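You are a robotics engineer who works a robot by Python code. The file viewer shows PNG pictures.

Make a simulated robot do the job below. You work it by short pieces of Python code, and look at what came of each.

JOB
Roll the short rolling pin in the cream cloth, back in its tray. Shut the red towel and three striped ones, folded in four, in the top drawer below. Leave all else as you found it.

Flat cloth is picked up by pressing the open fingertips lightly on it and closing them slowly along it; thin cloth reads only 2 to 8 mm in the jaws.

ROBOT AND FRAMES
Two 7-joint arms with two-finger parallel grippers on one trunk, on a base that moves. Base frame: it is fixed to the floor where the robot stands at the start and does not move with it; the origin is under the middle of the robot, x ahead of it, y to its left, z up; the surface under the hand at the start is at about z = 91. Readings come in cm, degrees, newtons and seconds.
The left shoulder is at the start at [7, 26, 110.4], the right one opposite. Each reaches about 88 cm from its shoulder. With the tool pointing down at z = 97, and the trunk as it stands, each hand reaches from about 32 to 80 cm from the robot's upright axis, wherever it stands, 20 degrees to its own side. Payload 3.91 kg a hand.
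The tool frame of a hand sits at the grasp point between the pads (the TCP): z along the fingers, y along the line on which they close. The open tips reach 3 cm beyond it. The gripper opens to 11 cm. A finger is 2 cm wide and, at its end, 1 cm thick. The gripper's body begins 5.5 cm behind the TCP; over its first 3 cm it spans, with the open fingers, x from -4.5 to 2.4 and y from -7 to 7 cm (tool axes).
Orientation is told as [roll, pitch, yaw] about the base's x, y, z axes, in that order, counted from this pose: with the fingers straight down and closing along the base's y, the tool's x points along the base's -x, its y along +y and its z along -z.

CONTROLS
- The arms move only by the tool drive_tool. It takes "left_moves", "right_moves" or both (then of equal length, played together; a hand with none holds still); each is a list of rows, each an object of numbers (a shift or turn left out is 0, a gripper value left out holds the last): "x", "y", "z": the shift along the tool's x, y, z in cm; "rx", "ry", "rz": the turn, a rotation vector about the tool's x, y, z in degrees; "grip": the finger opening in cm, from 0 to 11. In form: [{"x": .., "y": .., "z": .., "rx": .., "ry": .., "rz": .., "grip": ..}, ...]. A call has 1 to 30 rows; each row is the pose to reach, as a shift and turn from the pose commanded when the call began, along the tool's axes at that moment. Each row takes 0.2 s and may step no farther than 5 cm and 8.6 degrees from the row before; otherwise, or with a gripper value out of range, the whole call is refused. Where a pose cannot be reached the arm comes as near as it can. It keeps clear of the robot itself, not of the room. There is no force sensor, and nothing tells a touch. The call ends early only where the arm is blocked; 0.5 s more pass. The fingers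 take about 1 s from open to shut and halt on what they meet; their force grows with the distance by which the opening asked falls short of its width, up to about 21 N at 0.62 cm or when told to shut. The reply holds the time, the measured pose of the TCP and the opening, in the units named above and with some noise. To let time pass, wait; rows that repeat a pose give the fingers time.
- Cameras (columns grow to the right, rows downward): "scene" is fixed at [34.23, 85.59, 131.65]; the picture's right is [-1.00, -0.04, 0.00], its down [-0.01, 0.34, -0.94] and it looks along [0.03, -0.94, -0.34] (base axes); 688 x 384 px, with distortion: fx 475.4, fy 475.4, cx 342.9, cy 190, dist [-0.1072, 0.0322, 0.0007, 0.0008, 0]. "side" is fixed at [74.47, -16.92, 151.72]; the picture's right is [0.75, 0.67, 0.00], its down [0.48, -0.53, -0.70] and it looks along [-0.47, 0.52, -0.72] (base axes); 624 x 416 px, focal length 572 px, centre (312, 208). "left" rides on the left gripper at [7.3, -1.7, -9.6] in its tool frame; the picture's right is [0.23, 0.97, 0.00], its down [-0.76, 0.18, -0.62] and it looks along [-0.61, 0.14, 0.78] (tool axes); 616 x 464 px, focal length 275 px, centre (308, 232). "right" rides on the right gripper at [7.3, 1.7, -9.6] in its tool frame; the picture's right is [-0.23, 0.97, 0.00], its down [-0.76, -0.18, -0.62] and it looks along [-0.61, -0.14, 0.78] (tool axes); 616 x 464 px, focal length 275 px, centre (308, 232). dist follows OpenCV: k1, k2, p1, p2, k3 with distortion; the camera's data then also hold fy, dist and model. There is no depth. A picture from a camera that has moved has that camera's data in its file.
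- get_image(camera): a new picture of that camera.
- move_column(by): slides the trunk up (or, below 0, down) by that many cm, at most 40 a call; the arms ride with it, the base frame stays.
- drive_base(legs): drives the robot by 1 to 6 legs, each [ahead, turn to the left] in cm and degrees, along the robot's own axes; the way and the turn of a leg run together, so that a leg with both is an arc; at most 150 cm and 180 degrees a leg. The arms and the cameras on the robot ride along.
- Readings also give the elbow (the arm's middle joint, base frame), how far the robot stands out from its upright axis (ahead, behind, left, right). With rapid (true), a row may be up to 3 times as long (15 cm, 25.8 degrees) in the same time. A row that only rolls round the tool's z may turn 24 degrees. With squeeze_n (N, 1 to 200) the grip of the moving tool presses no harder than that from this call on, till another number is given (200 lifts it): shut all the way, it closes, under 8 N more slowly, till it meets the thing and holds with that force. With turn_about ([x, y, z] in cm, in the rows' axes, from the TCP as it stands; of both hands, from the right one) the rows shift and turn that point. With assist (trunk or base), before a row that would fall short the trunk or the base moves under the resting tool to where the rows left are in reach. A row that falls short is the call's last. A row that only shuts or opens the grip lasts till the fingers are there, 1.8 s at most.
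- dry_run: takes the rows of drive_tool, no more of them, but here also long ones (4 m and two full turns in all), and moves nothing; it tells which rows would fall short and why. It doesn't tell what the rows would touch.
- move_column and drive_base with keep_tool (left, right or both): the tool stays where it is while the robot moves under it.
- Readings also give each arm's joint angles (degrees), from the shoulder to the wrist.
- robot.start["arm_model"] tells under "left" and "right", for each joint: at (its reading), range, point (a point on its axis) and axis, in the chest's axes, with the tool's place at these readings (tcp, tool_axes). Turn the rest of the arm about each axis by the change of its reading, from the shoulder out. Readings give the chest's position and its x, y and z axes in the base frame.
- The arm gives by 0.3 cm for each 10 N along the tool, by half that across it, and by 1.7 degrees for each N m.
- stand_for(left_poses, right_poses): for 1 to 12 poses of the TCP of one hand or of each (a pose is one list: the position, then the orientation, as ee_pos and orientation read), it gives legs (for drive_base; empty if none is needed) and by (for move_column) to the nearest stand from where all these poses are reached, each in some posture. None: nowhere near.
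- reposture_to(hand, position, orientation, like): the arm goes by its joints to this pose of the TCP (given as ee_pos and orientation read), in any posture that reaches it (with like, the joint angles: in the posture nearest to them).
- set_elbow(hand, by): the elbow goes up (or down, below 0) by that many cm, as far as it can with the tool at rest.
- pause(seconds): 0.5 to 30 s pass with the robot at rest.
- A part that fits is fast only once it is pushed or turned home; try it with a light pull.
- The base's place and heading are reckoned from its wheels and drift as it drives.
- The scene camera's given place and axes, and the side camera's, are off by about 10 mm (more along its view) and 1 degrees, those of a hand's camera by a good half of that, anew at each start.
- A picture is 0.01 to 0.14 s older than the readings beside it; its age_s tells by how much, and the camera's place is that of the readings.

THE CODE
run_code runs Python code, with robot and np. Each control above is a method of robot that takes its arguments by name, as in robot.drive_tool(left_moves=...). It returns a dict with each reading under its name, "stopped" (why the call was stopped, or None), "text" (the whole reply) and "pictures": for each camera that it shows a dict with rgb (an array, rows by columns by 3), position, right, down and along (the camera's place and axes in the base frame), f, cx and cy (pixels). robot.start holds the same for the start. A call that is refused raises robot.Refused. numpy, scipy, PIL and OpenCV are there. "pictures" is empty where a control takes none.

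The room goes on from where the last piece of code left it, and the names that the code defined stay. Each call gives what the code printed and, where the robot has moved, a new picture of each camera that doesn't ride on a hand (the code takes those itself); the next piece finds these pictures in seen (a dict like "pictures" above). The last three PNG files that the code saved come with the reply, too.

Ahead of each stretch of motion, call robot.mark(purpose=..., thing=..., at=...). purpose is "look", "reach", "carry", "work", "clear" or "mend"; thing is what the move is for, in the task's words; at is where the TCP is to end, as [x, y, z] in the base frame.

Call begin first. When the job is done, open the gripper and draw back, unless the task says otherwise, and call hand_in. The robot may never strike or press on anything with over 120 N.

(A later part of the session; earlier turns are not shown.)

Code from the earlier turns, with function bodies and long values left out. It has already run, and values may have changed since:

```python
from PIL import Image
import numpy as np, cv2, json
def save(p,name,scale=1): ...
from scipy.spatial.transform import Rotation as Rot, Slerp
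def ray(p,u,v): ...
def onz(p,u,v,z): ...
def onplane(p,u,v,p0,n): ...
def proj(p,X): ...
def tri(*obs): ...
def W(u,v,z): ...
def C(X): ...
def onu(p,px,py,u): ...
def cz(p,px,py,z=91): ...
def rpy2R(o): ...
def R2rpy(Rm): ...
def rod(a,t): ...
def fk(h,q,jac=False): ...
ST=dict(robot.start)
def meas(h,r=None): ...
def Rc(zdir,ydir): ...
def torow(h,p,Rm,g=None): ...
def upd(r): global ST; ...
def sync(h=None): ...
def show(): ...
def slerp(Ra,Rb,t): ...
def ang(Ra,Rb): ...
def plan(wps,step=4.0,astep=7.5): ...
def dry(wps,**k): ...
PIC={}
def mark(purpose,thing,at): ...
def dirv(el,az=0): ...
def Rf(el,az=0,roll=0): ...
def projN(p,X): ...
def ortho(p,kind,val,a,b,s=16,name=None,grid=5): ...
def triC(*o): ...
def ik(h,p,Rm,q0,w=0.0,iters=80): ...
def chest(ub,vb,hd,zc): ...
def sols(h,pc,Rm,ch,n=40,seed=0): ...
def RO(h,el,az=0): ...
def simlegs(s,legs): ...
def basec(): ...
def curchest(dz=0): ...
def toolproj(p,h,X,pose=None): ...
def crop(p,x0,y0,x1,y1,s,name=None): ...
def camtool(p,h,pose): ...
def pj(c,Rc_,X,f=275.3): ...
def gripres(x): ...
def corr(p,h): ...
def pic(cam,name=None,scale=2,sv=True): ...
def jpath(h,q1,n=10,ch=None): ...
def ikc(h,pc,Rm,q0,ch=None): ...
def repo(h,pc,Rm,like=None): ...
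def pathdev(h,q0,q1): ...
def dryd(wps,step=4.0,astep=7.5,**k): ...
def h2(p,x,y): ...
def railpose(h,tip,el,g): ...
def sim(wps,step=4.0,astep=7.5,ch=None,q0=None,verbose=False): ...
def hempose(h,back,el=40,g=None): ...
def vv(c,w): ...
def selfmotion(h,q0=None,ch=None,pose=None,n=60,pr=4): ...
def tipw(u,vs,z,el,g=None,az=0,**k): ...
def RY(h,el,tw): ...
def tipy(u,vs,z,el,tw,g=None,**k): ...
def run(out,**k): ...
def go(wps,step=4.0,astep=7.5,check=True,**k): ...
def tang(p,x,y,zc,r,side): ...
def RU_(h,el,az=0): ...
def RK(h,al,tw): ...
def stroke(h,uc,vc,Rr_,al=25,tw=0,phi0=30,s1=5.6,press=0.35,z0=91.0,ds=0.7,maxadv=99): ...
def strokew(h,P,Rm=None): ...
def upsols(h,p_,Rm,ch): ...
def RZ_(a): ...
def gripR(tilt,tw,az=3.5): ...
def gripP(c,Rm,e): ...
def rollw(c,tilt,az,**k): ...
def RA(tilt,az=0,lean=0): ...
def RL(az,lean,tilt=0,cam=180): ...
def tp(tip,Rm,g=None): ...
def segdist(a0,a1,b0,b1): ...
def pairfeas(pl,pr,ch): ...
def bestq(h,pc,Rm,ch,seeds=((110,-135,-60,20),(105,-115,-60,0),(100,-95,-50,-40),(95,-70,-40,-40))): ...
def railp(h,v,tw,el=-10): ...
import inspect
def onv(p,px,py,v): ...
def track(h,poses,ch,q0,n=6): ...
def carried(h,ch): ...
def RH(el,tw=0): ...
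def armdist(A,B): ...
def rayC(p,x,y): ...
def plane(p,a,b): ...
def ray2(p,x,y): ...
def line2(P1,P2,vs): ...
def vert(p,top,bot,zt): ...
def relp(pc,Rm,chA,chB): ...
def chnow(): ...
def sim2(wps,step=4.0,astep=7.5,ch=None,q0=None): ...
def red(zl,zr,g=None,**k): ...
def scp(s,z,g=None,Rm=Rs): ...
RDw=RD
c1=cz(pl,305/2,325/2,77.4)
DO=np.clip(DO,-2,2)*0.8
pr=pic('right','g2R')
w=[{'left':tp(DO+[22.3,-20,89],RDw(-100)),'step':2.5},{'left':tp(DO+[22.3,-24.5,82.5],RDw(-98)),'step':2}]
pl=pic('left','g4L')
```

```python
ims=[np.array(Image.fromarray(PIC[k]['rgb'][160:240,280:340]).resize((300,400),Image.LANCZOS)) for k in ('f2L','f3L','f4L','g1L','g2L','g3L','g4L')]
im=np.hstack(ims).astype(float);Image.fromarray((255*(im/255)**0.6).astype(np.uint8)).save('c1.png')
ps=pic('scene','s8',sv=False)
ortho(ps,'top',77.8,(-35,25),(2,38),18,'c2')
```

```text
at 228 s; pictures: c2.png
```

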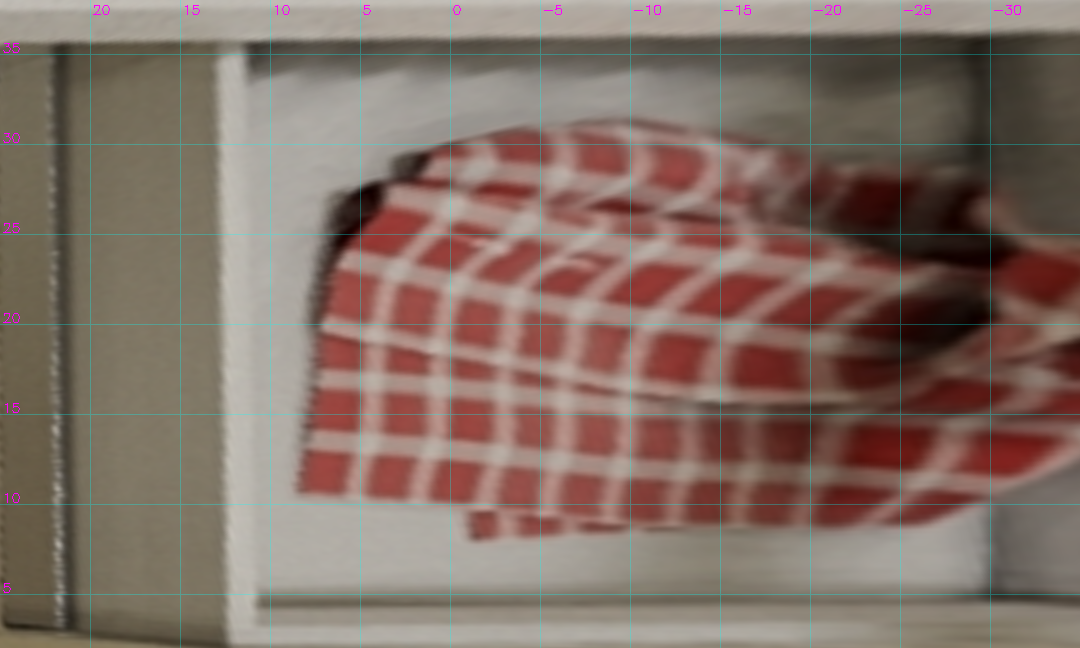

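```python
Image.fromarray((255*(im/255)**0.6).astype(np.uint8)).save('jaw.png')
crop(PIC['g3L'],140,0,400,260,4,'k1');crop(PIC['g4L'],0,0,340,260,4,'k2')
```

```text
at 228 s; pictures: k1.png, k2.png
```

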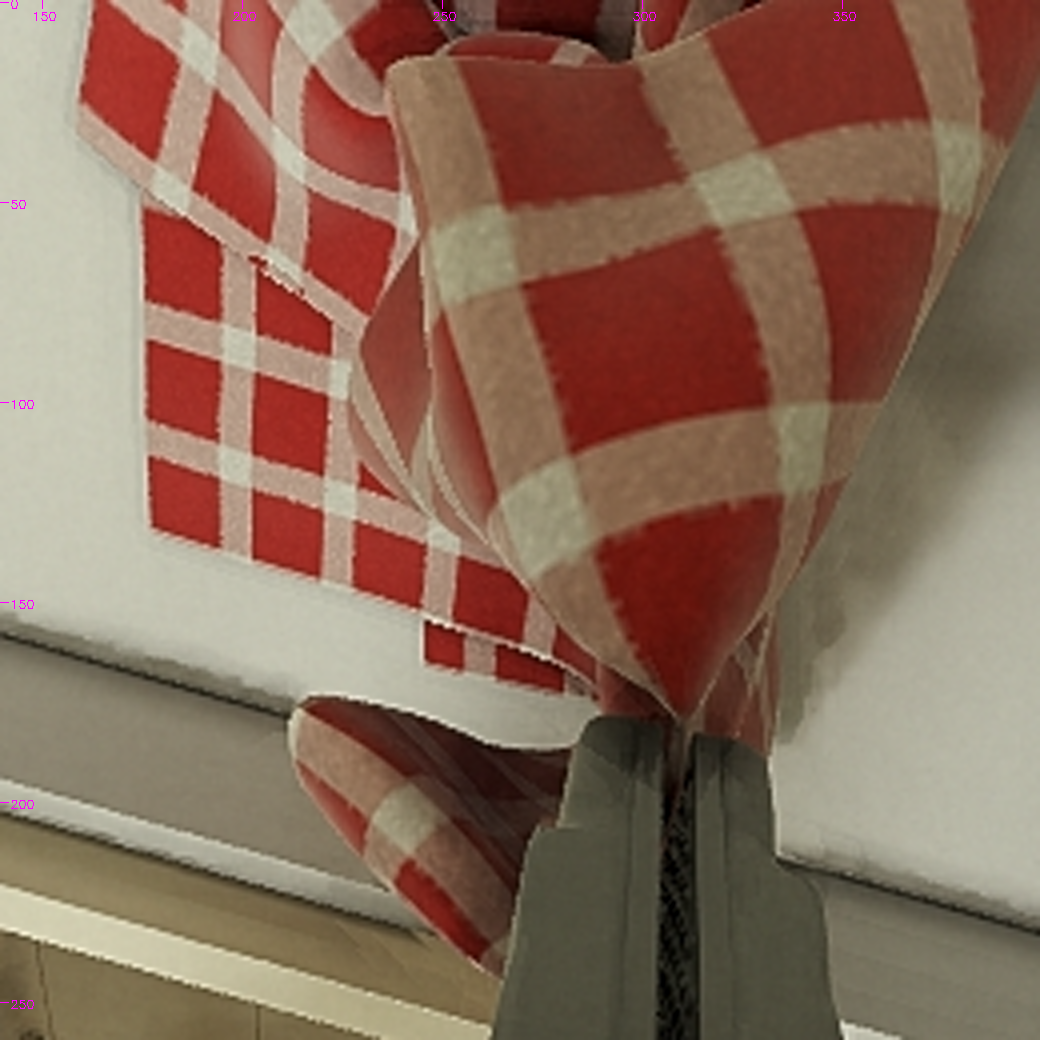

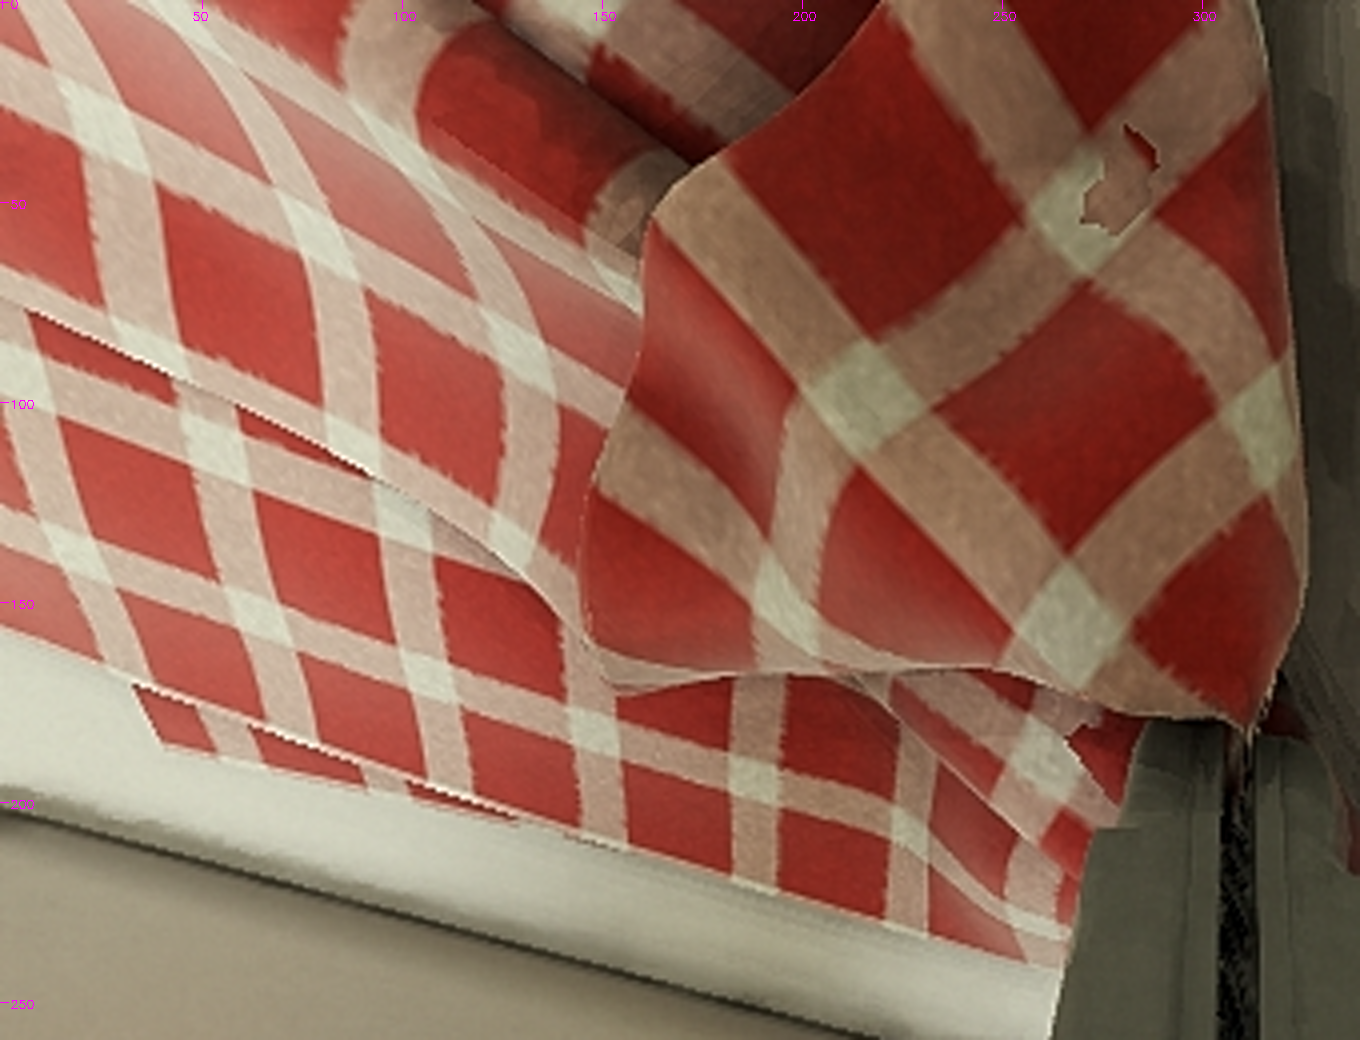

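```python
ims=[np.array(Image.fromarray(PIC[k]['rgb'][165:225,295:325]).resize((180,360),Image.LANCZOS)) for k in ('f2L','f3L','f4L','g1L','g2L','g3L','g4L')]
im=np.hstack(ims).astype(float);Image.fromarray((255*(im/255)**0.6).astype(np.uint8)).save('jaw2.png')
```

```text
at 228 s; pictures: jaw2.png
```

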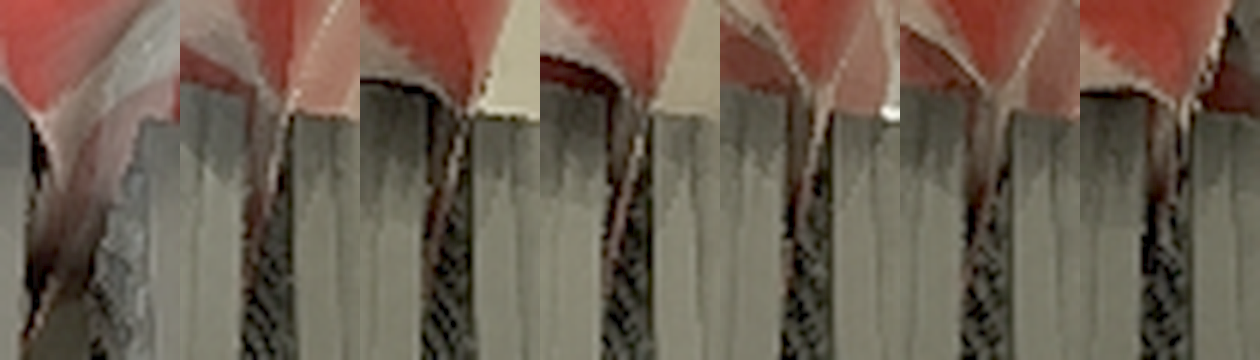

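```python
g=np.array([23.28,-11.0,97.0])
o,d=ray2(PIC['g3L'],478,35)
for t in np.arange(8,20,1.5):
    X=o+t*d;print(t,(X-g).round(1),np.linalg.norm(X-g).round(1))
def RV(az,tilt=0,taz=0):
    "fingers down, camera toward azimuth az; fingers tipped by tilt toward azimuth taz"
    ax=np.array([np.sin(np.radians(taz)),-np.cos(np.radians(taz)),0])
    return Rot.from_rotvec(W(*ax)*np.radians(tilt)).as_matrix()@RZ_(az)@Rf(-90,0,180)
print(C(RV(-130,15,0)[:,0]),C(RV(-130,15,0)[:,2]))
for azr in (60,75):
  w=[{'left':tp([23,-21,90],RDw(-98))},{'left':tp([23,-9,108],RV(-10,5,0))},{'left':tp([24,-1,121],RV(-70,15,0)),'right':(np.array([32,-36,121]),Rf(-30,azr-30,215),6)},{'left':tp([26,0,127],RV(-135,20,-20)),'right':tp([19,-20,121],Rf(-5,azr,180),6)}]
  sim2(w,astep=8.4)
print(dryd(w))
```

```text
8.0 [7.1 2.4 5.3] 9.2
9.5 [7.  2.9 3.9] 8.6
11.0 [7.  3.4 2.5] 8.2
12.5 [6.9 4.  1.1] 8.0
14.0 [ 6.8  4.5 -0.3] 8.1
15.5 [ 6.7  5.1 -1.7] 8.5
17.0 [ 6.6  5.6 -3.1] 9.2
18.5 [ 6.5  6.1 -4.4] 10.0
[-0.62 -0.77 -0.17] [ 0.26 -0.   -0.97]
left n 26 err 0.0 margin 3 minz elb 125 w5 114 end [ 128   39  -90  133  -81   19 -130] elb [ 12.  27. 153.]
right n 26 err 11.2 margin 0 minz elb 108 w5 116 end [  36   37  -65  144   -2  -56 -131] elb [ 12. -67. 108.]
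arm dist [23, 22, 22, 24, 26, 28, 30, 33, 36, 36, 36, 36, 37, 37, 36, 37, 37, 37, 36, 36, 35, 34, 33, 31, 30, 29]
left n 28 err 0.0 margin 3 minz elb 125 w5 114 end [ 128   39  -90  133  -81   19 -130] elb [ 12.  27. 153.]
right n 28 err 5.3 margin 0 minz elb 120 w5 121 end [  63   47  -89  144    3  -31 -117] elb [ 18. -72. 120.]
arm dist [23, 22, 22, 24, 26, 28, 30, 33, 36, 36, 37, 37, 37, 37, 37, 36, 36, 36, 36, 36, 35, 34, 33, 31, 30, 29, 27, 26]
(30, 'right hand would fall short: row 22, 23, 24, 25, 26, 27, 28, 29, 30 (row 22: joint 4 at its end (1 is at the shoulder); short by 0.6 cm and 2.0 degrees; the last pose is in reach with the trunk moved by -30.0 cm; with assist the robot looks for a place from which the rows are in reach)')
at 228 s; pictures: scene, side
```

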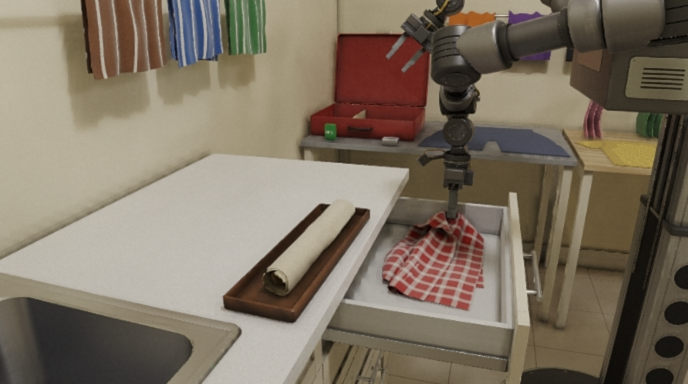

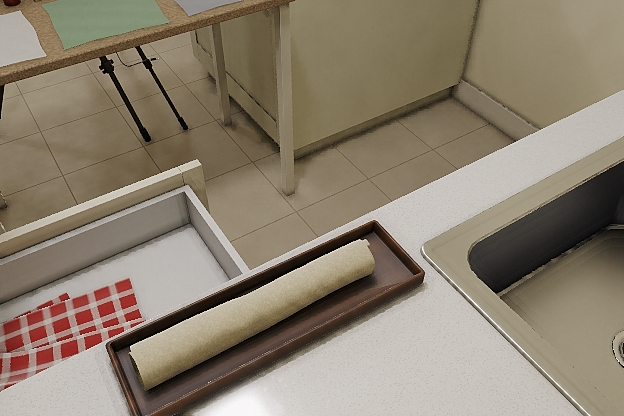

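```python
qL=np.array(ST['left_joint angles'],float);qR=np.array(ST['right_joint angles'],float);ch=chnow()
for (ul,vl,zl) in ((29,10,127),(30,4,127),(29,14,125)):
  for caz,azr,elr in ((-150,70,-5),(-160,55,-10),(-160,55,-25)):
    for tl in (15,30):
      Rl_=RV(caz,tl,-10)
      pL=[(C(meas('left')[0]),meas('left')[1]),tp([23,-9,108],RV(-10,5,0))[:2],tp([25,vl-3,zl-6],RV(-80,15,0))[:2],tp([ul,vl,zl],Rl_)[:2]]
      a=np.radians(caz+43);cor=np.array([ul+9*np.cos(a),vl+9*np.sin(a),zl-4.4]);Rr_=Rf(elr,azr,180)
      pR=[(C(meas('right')[0]),meas('right')[1]),tp(cor-9*dirv(elr,azr),Rr_)[:2],tp(cor+2.5*dirv(elr,azr),Rr_)[:2]]
      m1,e1,P1,Q1=track('left',pL,ch,qL);m2,e2,P2,Q2=track('right',pR,ch,qR)
      print(ul,vl,caz,azr,elr,tl,'L %.0f %.1f'%(m1,e1),Q1[-1].astype(int),'R %.0f %.1f'%(m2,e2),Q2[-1].astype(int),P2[-1,3].round(),round(armdist(P1[-1],P2[-1])))
```

```text
29 10 -150 70 -5 15 L 0 0.0 [ 133   48 -103  121  -84   21 -170] R 0 22.1 [ 125  -23 -147  115  -84 -104   91] [ 20. -30. 151.] 12
29 10 -150 70 -5 30 L 0 0.0 [ 130   55  -95  134  -82    8 -162] R 0 22.1 [ 125  -23 -147  115  -84 -104   91] [ 20. -30. 151.] 12
29 10 -160 55 -10 15 L 0 2.3 [ 143   45 -119  122  -73   23 -172] R 0 18.1 [ 116  -15 -122  117   -5  -68  -40] [ 23. -34. 148.] 12
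29 10 -160 55 -10 30 L 0 0.0 [ 130   55  -95  134  -82    8 -172] R 0 18.1 [ 116  -15 -122  117   -5  -68  -40] [ 23. -34. 148.] 11
29 10 -160 55 -25 15 L 0 2.3 [ 143   45 -119  122  -73   23 -172] R 0 1.1 [109 -11 -99 113 -47 -50 -26] [ 25. -36. 145.] 12
29 10 -160 55 -25 30 L 0 0.0 [ 130   55  -95  134  -82    8 -172] R 0 1.1 [109 -11 -99 113 -47 -50 -26] [ 25. -36. 145.] 11
30 4 -150 70 -5 15 L 0 0.0 [ 129   39  -98  120  -84   21 -161] R 0 14.5 [ 124  -23 -147  120  -84 -110   88] [ 20. -30. 150.] 12
30 4 -150 70 -5 30 L 1 0.0 [ 128   45  -93  134  -81    6 -151] R 0 14.5 [ 124  -23 -147  120  -84 -110   88] [ 20. -30. 150.] 12
30 4 -160 55 -10 15 L 0 0.0 [ 129   39  -98  120  -84   21 -171] R 0 16.0 [ 131  -23 -137  128  -84  -84   80] [ 18. -30. 154.] 12
30 4 -160 55 -10 30 L 1 0.0 [ 128   45  -93  134  -81    6 -161] R 0 16.0 [ 131  -23 -137  128  -84  -84   80] [ 18. -30. 154.] 11
30 4 -160 55 -25 15 L 0 0.0 [ 129   39  -98  120  -84   21 -171] R 0 3.2 [ 125   -8 -118  123  -26  -50  -21] [ 22. -38. 153.] 12
30 4 -160 55 -25 30 L 1 0.0 [ 128   45  -93  134  -81    6 -161] R 0 3.2 [ 125   -8 -118  123  -26  -50  -21] [ 22. -38. 153.] 11
29 14 -150 70 -5 15 L 0 1.3 [ 137   52 -114  121  -79   20 -172] R 0 27.0 [ 121  -23 -147  109  -84 -102   93] [ 21. -30. 149.] 12
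29 14 -150 70 -5 30 L 0 0.0 [ 129   62  -98  133  -81    6 -170] R 0 27.0 [ 121  -23 -147  109  -84 -102   93] [ 21. -30. 149.] 12
29 14 -160 55 -10 15 L 0 3.9 [ 156   42 -146  122  -53   23 -172] R 0 19.9 [  77   -8  -98  109    9  -65 -103] [ 27. -38. 125.] 12
29 14 -160 55 -10 30 L 0 2.8 [ 128   62  -97  133  -82    6 -172] R 0 19.9 [  77   -8  -98  109    9  -65 -103] [ 27. -38. 125.] 11
29 14 -160 55 -25 15 L 0 3.9 [ 156   42 -146  122  -53   23 -172] R 1 0.0 [101 -15 -97 105 -46 -51 -36] [ 26. -33. 140.] 12
29 14 -160 55 -25 30 L 0 2.8 [ 128   62  -97  133  -82    6 -172] R 1 0.0 [101 -15 -97 105 -46 -51 -36] [ 26. -33. 140.] 11
at 228 s; pictures: none, as the robot has not moved
```

```python
mark('mend','red towel',[22,-10,92])
Rt=RV(25,5,90)
w=[{'left':tp([19.5,-22.5,82],Rt),'astep':6},{'left':tp([19.5,-22.5,82],Rt,2.2)},{'left':tp([20,-20,89],RV(15,0,90),4)},{'left':tp([21,-11,93],RV(0,20,-90),5)}]
sim2(w);go(w);show()
pl=pic('left','h1L');crop(pic('scene','s7',sv=False),320,170,540,350,5,'c1')
```

```text
left n 12 err 0.0 margin 6 minz elb 121 w5 111 end [  82   29 -109  122  -53  -16   -8] elb [ 21.  22. 127.]
right n 12 err 0.0 margin 18 minz elb 149 w5 143 end [ 121   37 -114  125  -66  -22   80] elb [ 21. -67. 149.]
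arm dist [24, 25, 25, 26, 27, 27, 27, 28, 31, 35, 40, 43]
left C [ 20.96 -10.03  95.91] z [ 0.01 -0.34 -0.94] y [ 0.   -0.94  0.34] g 5.03 err [-0.04 -0.06  0.09] 0.4 q [84.0, 28.3, -112.1, 122.4, -50.4, -16.5, -7.0] elb [ 21.84  21.26 128.7 ]
right C [ 40.39 -42.09 121.02] z [ 0.64  0.1  -0.76] y [-0.75 -0.12 -0.65] g 4.51 err [-0.02 -0.08 -0.01] 0.1 q [120.9, 36.9, -114.0, 125.4, -65.6, -22.4, 80.1] elb [ 20.68 -66.81 148.8 ]
t 231.5 base [-22.4, -17.17, -12.3] chest [-22.39, -17.2, 133.44] stopped None
at 232 s; pictures: scene, side, h1L.png, c1.png
```

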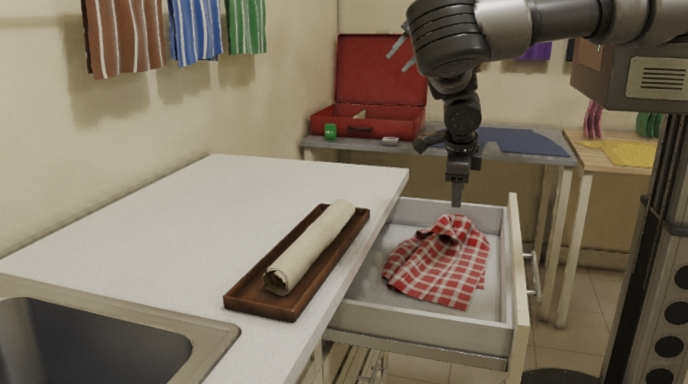

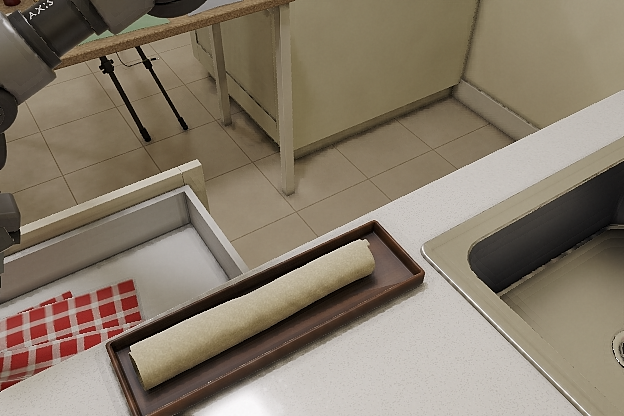

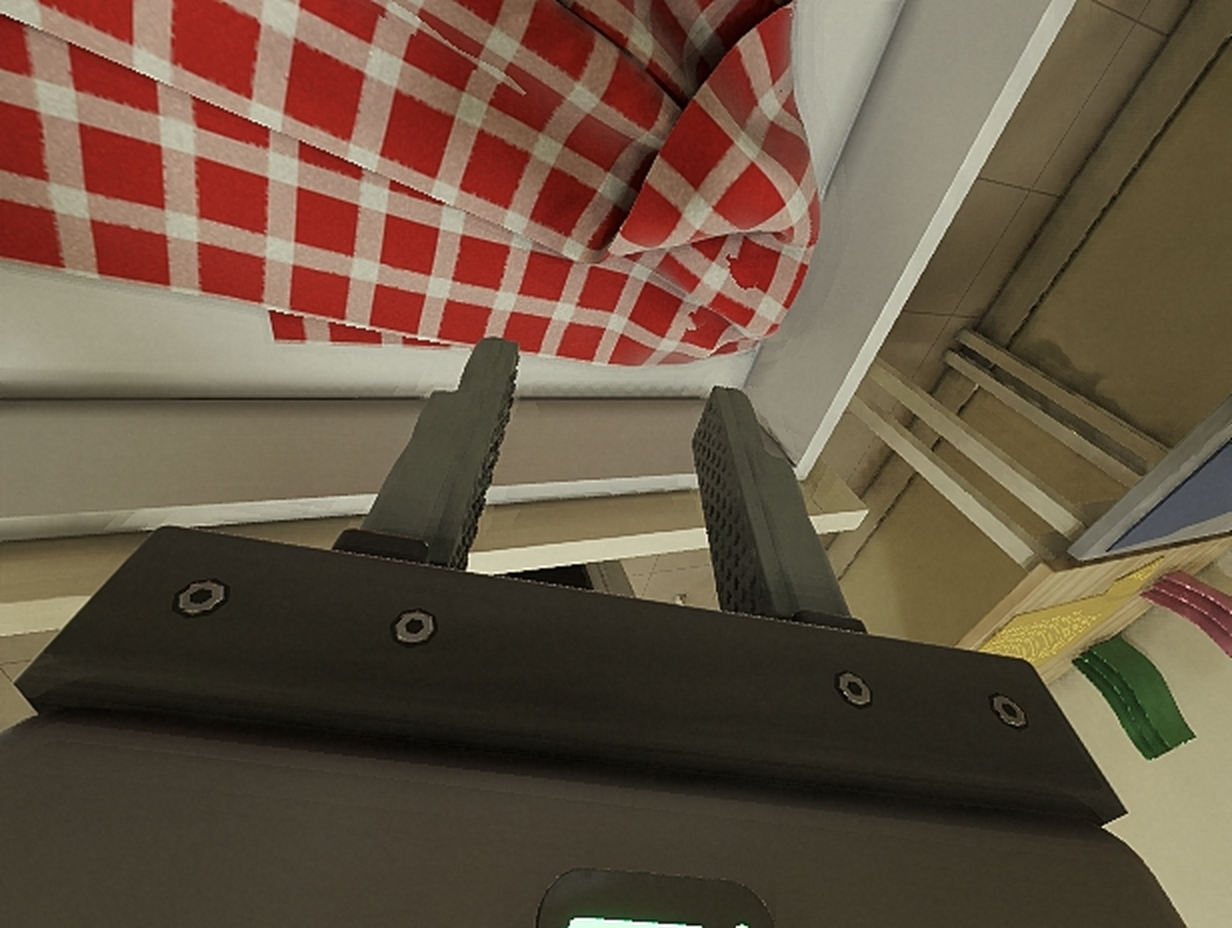

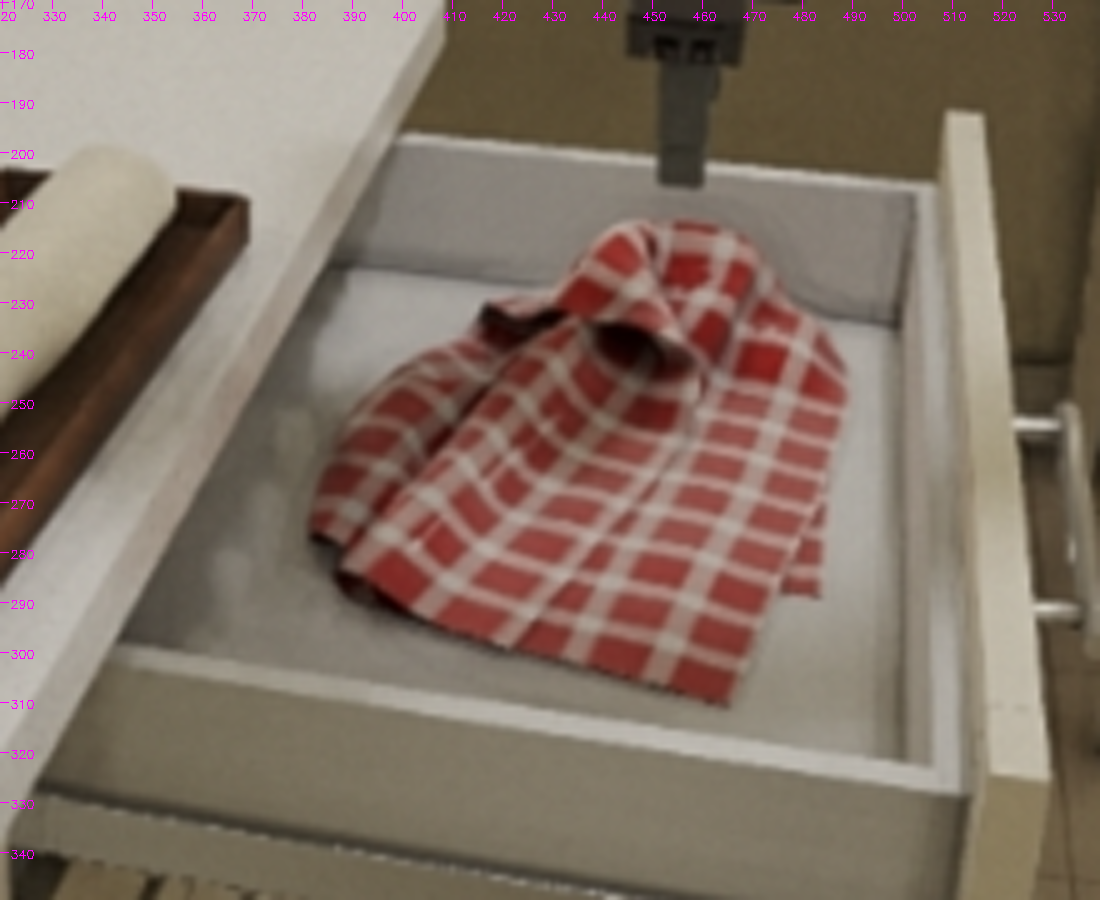

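```python
crop(pl,250,0,430,200,6,'k1');ortho(pl,'top',80,(-30,12),(8,36),24,'k2')
ps=pic('scene','s9',sv=False);crop(ps,410,205,495,265,12,'k3')
```

```text
at 232 s; pictures: k1.png, k2.png, k3.png
```

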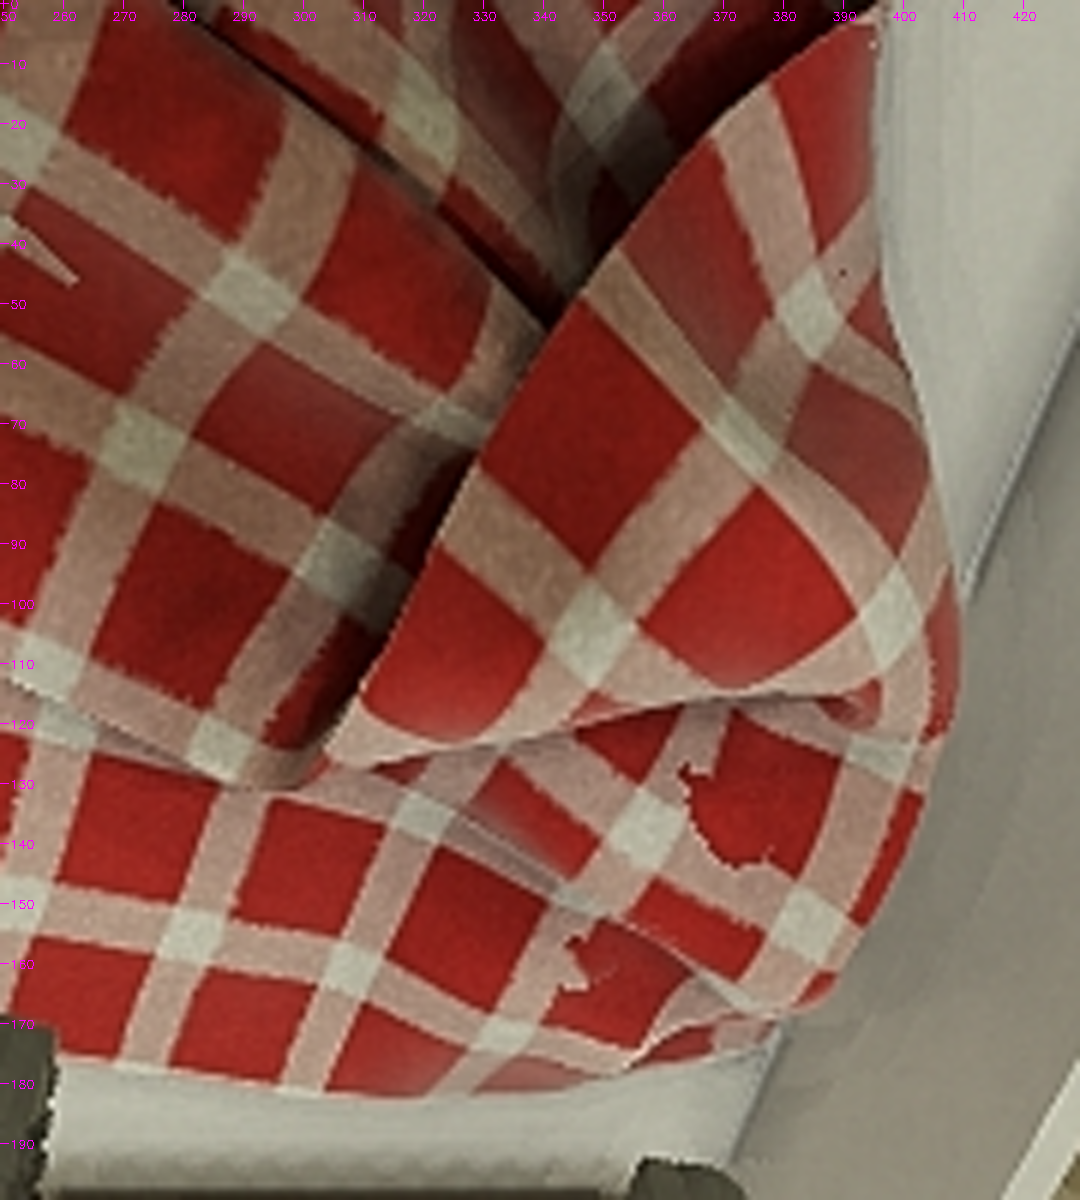

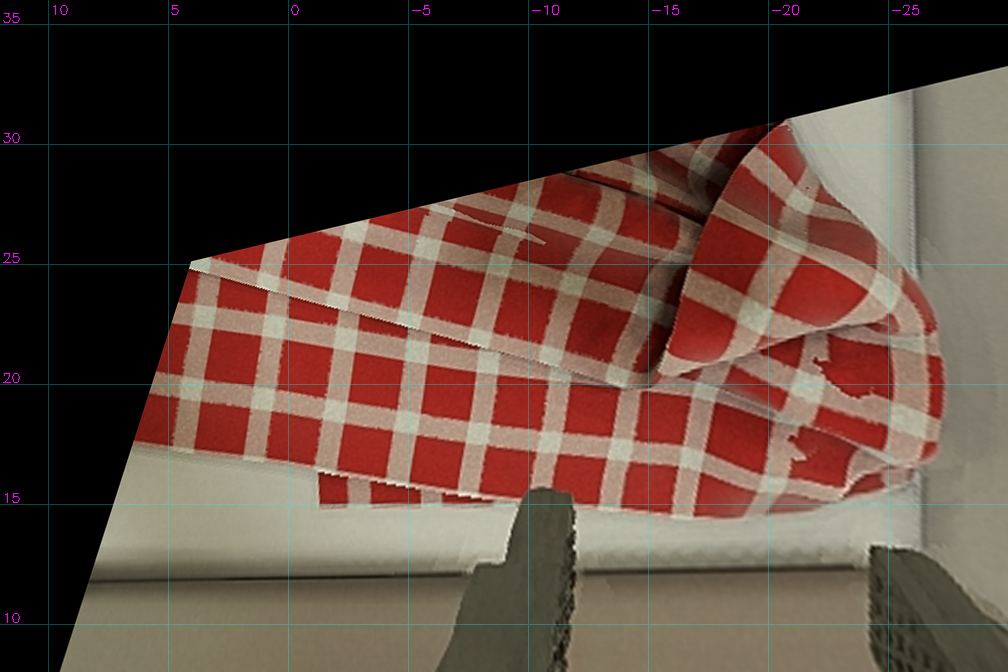

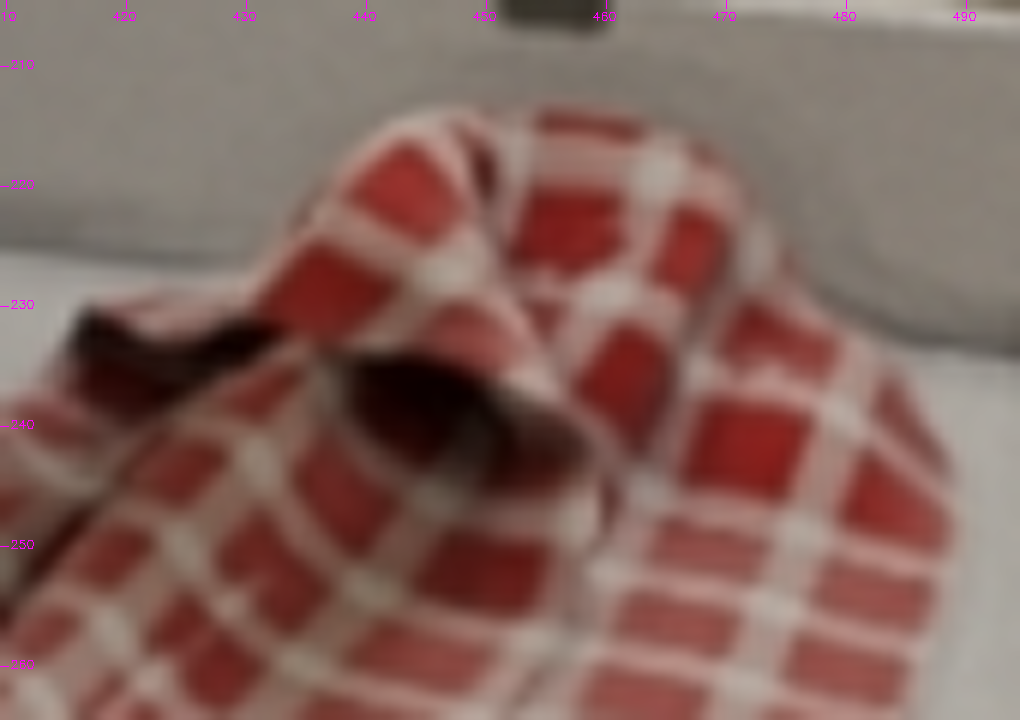

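```python
qL=np.array(ST['left_joint angles'],float);qR=np.array(ST['right_joint angles'],float);ch=chnow()
def cur(h): p,Rm=meas(h);return C(p),Rm
def both(pL,pR,ch=None,qL=None,qR=None,pr_=True):
    ch=ch or chnow();qL=ST['left_joint angles'] if qL is None else qL;qR=ST['right_joint angles'] if qR is None else qR
    out=[]
    for i in range(len(pL)-1):
        m1,e1,P1,Q1=track('left',pL[i:i+2],ch,qL);m2,e2,P2,Q2=track('right',pR[i:i+2],ch,qR);qL=Q1[-1];qR=Q2[-1]
        out.append((m1,e1,m2,e2,armdist(P1[-1],P2[-1])))
        if pr_: print('  L %2.0f %4.1f'%(m1,e1),qL.astype(int),'R %2.0f %4.1f'%(m2,e2),qR.astype(int),'elbz',round(P1[-1,3,2]),round(P2[-1,3,2]),'d',round(out[-1][4]))
    return np.array(out),qL,qR
T=lambda t,R_:tp(t,R_)[:2]
for psi in (-100,-125):
  print(psi)
  e_=dirv(0,psi);sp=np.array([27,-8,121.]);cr=sp+9*e_+[0,0,-26]
  pL=[cur('left'),T([26,-18.5,80.5],RV(80,30,-100)),T([26,-12,100],RV(0,20,-90)),T(sp,RV(psi,12,-70)),T(sp,RV(psi,12,-70)),T([27,4,110],RV(-90,35,-90)),T([34,4,101],RV(-90,35,-90)),T([15,4,80.5],RV(-90,35,-90))]
  pR=[cur('right'),cur('right'),cur('right'),T(cr+8*e_,RV(psi+180,70,psi+180)),T(cr-2*e_,RV(psi+180,70,psi+180)),T([27,-22,110],RV(90,10,90)),T([34,-22,101],RV(90,5,90)),T([15,-22,80.5],RV(90,0,90))]
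  both(pL,pR)
```

```text
-100
  L 25  0.0 [  62   20 -103   87  -43   -5   46] R 19  0.0 [ 121   37 -114  125  -65  -22   80] elbz 116 149 d 42
  L 26  0.0 [  93   27 -108  118  -54   -4   -5] R 19  0.0 [ 121   37 -114  125  -65  -22   80] elbz 135 149 d 38
  L 20  0.0 [ 125   28 -104  122  -64   23  -95] R  6  0.0 [  47   48  -94  115   -2   -1 -134] elbz 153 114 d 35
  L 20  0.0 [ 125   28 -104  122  -64   23  -95] R 32  0.0 [  49   33  -93  109   -4   -9 -131] elbz 153 111 d 30
  L 20  0.0 [ 106   59 -111  117  -50   23 -119] R 12  0.0 [104  11 -96 113 -72   8 -74] elbz 139 142 d 28
  L 33  0.0 [  95   49 -114   98  -43   24 -129] R 13  0.0 [  96    6 -106   92  -70    5  -91] elbz 134 136 d 28
  L 24  0.0 [  65   56 -123  108  -19    0 -146] R 15  0.0 [  71   -4 -120  101  -66  -24  -71] elbz 122 120 d 28
-125
  L 25  0.0 [  62   20 -103   87  -43   -5   46] R 19  0.0 [ 121   37 -114  125  -65  -22   80] elbz 116 149 d 42
  L 26  0.0 [  93   27 -108  118  -54   -4   -5] R 19  0.0 [ 121   37 -114  125  -65  -22   80] elbz 135 149 d 38
  L 21  0.0 [ 125   28 -105  122  -63   23 -120] R  0  2.7 [  71   -5 -147  130  -80 -115   18] elbz 153 118 d 33
  L 21  0.0 [ 125   28 -105  122  -63   23 -120] R  0  4.5 [  79  -23 -147  116  -84 -106   44] elbz 153 125 d 22
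  L 21  0.0 [ 106   59 -111  117  -50   23 -119] R  0 55.8 [ 122  -23 -147  109  -84 -115  172] elbz 139 150 d 28
  L 33  0.0 [  95   49 -114   98  -43   24 -129] R  0 61.5 [ 110  -23 -147   92  -84 -115  172] elbz 134 143 d 28
  L 24  0.0 [  65   56 -123  108  -19    0 -146] R  0 67.2 [  84  -23 -147   94  -84 -115  172] elbz 122 127 d 28
at 232 s; pictures: none, as the robot has not moved
```

```python
Rg=RV(78,28,-102)
w=[{'left':tp([26.5,-14.5,87.5],Rg,4.6)}];sim2(w)
mark('mend','red towel',[26.5,-17,83])
go(w);show()
pl2=pic('left','h2L')
```

```text
left n 11 err 0.0 margin 24 minz elb 122 w5 114 end [  72   26 -103   98  -48   -2   52] elb [ 21.  19. 122.]
right n 11 err 0.0 margin 18 minz elb 149 w5 143 end [ 121   37 -114  125  -66  -22   80] elb [ 21. -67. 149.]
arm dist [43, 43, 42, 42, 42, 42, 42, 42, 42, 42, 42]
left C [ 26.7  -13.11  90.17] z [-0.1  -0.46 -0.88] y [ 0.98 -0.2  -0.  ] g 4.74 err [-0.09  0.01  0.02] 0.4 q [72.2, 25.6, -103.8, 98.5, -47.7, -2.2, 52.3] elb [ 21.08  19.5  121.9 ]
right C [ 40.38 -42.   121.05] z [ 0.64  0.1  -0.76] y [-0.75 -0.12 -0.65] g 4.51 err [-0.02  0.    0.02] 0.0 q [121.0, 36.9, -114.0, 125.4, -65.6, -22.4, 80.1] elb [ 20.59 -66.83 148.79]
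t 234.2 base [-22.4, -17.17, -12.3] chest [-22.38, -17.1, 133.43] stopped None
at 234 s; pictures: scene, side, h2L.png
```

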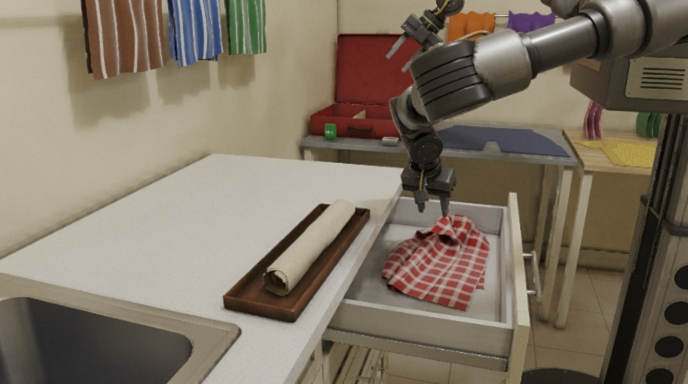

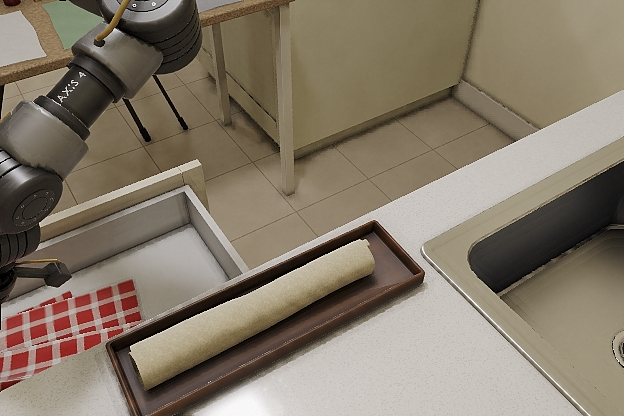

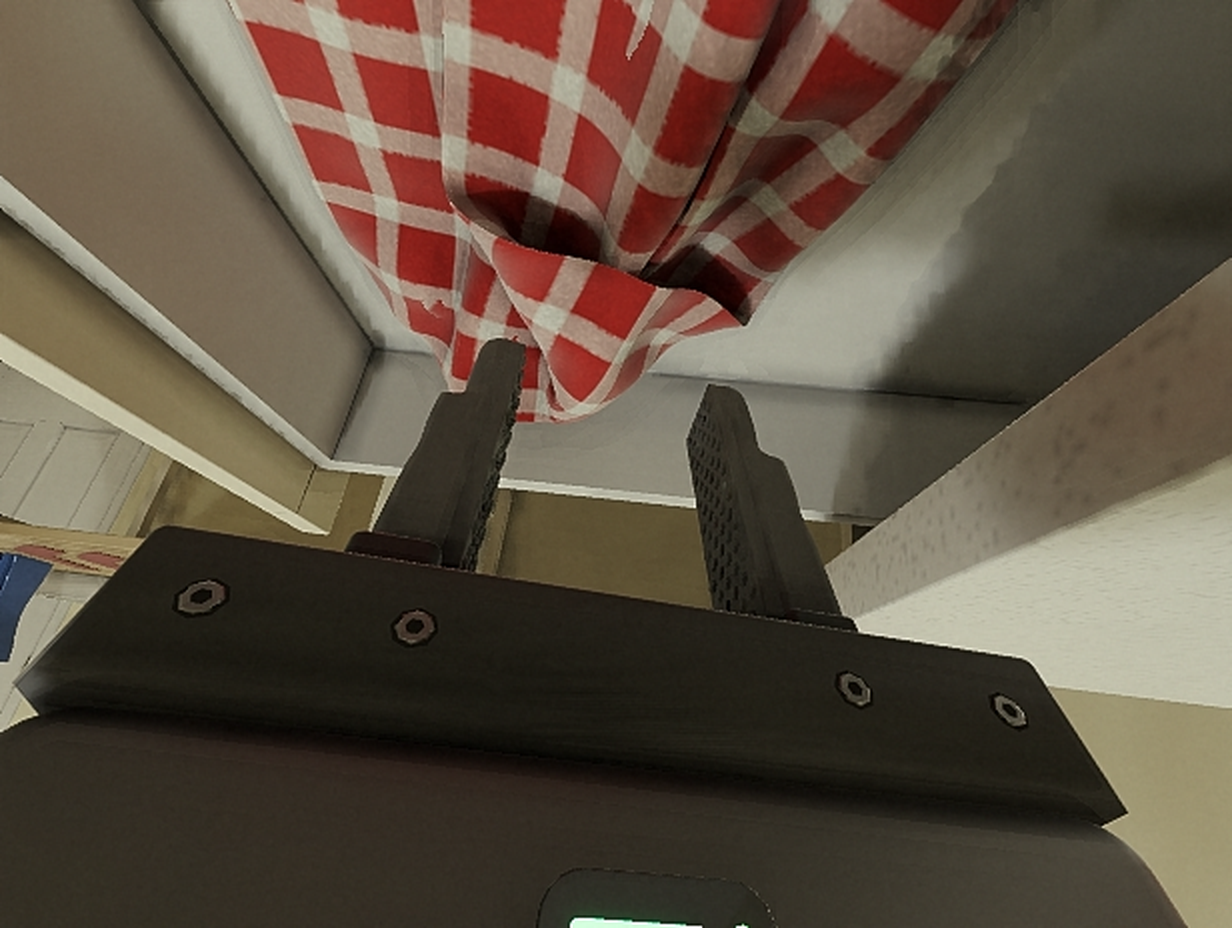

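```python
def t2(a,b): X,e=triC((pl,*a),(pl2,*b));return X.round(1),e
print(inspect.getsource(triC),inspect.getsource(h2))
for n,a,b in (('B rim',(326,84),(578,259)),('C rim',(349.5,45),(662,286)),('D rim',(373,17),(716,303)),('end',(395,3),(747,322)),('B x1',(348,104),(549,317)),('C x1',(373,72),(640,345)),('C x2',(397,103),(590,403)),('turn',(297,127),(453,200))):
    print(n,triC(h2(pl,a[0]*2,a[1]*2),h2(pl2,*b)))
crop(pl2,200,60,400,220,6,'k1')
ortho(PIC['e1R'],'top',91.4,(-30,2),(42,64),24,'k2')
```

```text
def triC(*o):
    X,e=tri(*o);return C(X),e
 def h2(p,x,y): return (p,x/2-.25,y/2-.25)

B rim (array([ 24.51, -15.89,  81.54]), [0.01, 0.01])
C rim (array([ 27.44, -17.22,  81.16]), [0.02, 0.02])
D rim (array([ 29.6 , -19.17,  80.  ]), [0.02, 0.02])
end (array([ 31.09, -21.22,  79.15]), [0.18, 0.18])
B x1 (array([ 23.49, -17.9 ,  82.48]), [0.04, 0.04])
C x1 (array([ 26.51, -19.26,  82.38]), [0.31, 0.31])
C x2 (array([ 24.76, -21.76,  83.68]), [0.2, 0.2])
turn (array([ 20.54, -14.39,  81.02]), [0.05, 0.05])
at 234 s; pictures: k1.png, k2.png
```

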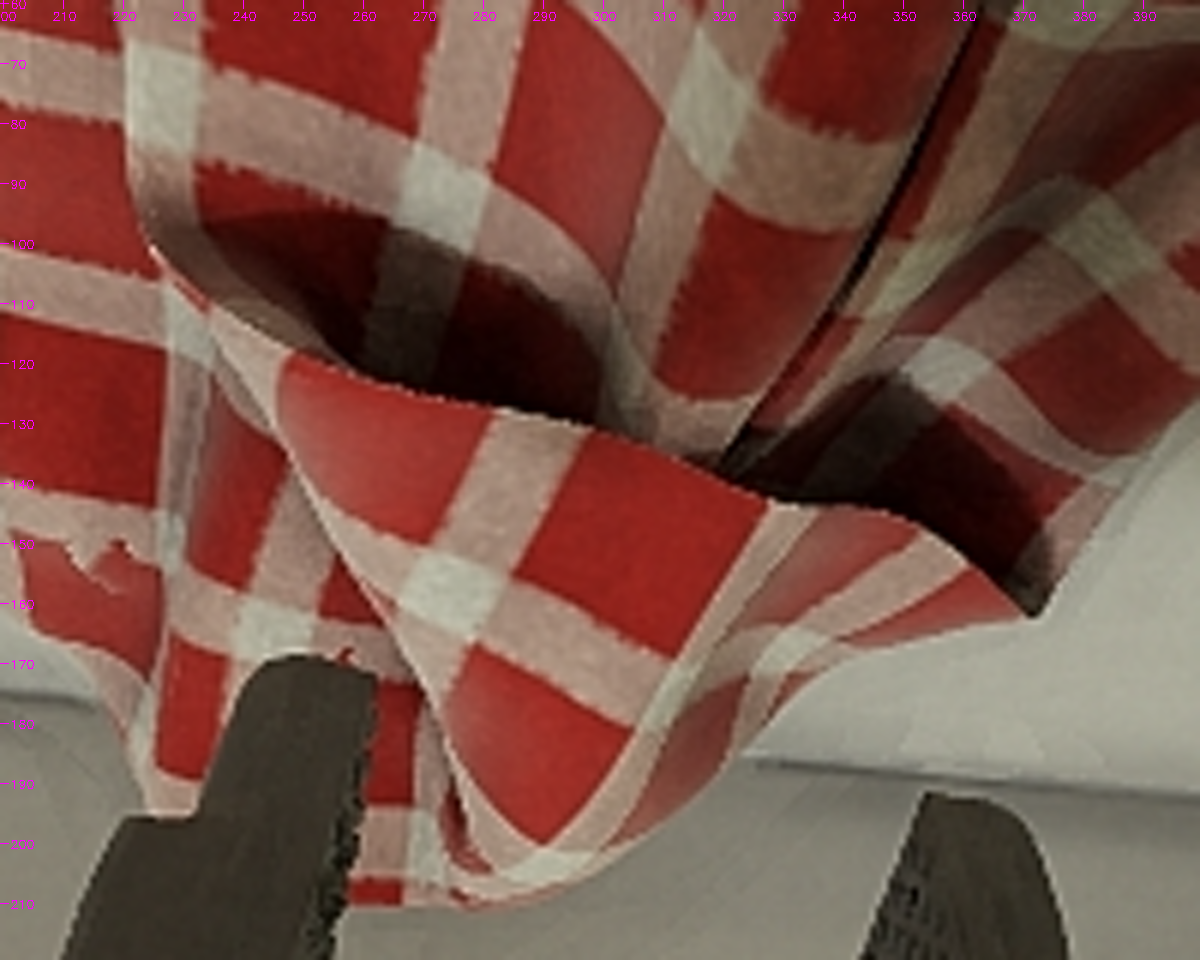

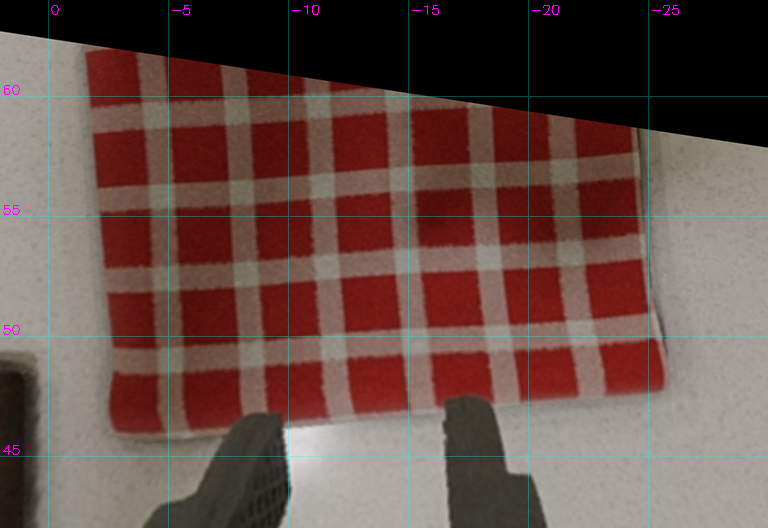

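```python
print('edge',cz(pl2,828/2,565/2,88).round(1),cz(pl2,1230/2,257/2,88).round(1))
Rg=RV(82,36,-98)
w=[{'left':tp([26.55,-18.8,84.2],Rg,4.6),'step':3},{'left':tp([26.55,-18.8,79.8],Rg),'step':1.5}]
go(w);show()
pl3=pic('left','h3L')
```

```text
edge [ 36.4 -26.7  88. ] [35.8 -8.  88. ]
left C [ 26.69 -17.03  82.2 ] z [-0.08 -0.58 -0.81] y [ 0.99 -0.14  0.  ] g 4.4 err [-0.1   0.02 -0.03] 0.3 q [60.4, 21.3, -103.1, 84.5, -36.6, 0.2, 43.2] elb [ 18.96  16.63 114.9 ]
right C [ 40.37 -42.01 121.05] z [ 0.64  0.1  -0.76] y [-0.75 -0.12 -0.65] g 4.51 err [-0.03  0.    0.02] 0.0 q [121.0, 36.9, -114.0, 125.4, -65.6, -22.4, 80.1] elb [ 20.68 -66.81 148.8 ]
t 236.0 base [-22.4, -17.17, -12.3] chest [-22.39, -17.1, 133.43] stopped None
at 236 s; pictures: scene, side, h3L.png
```

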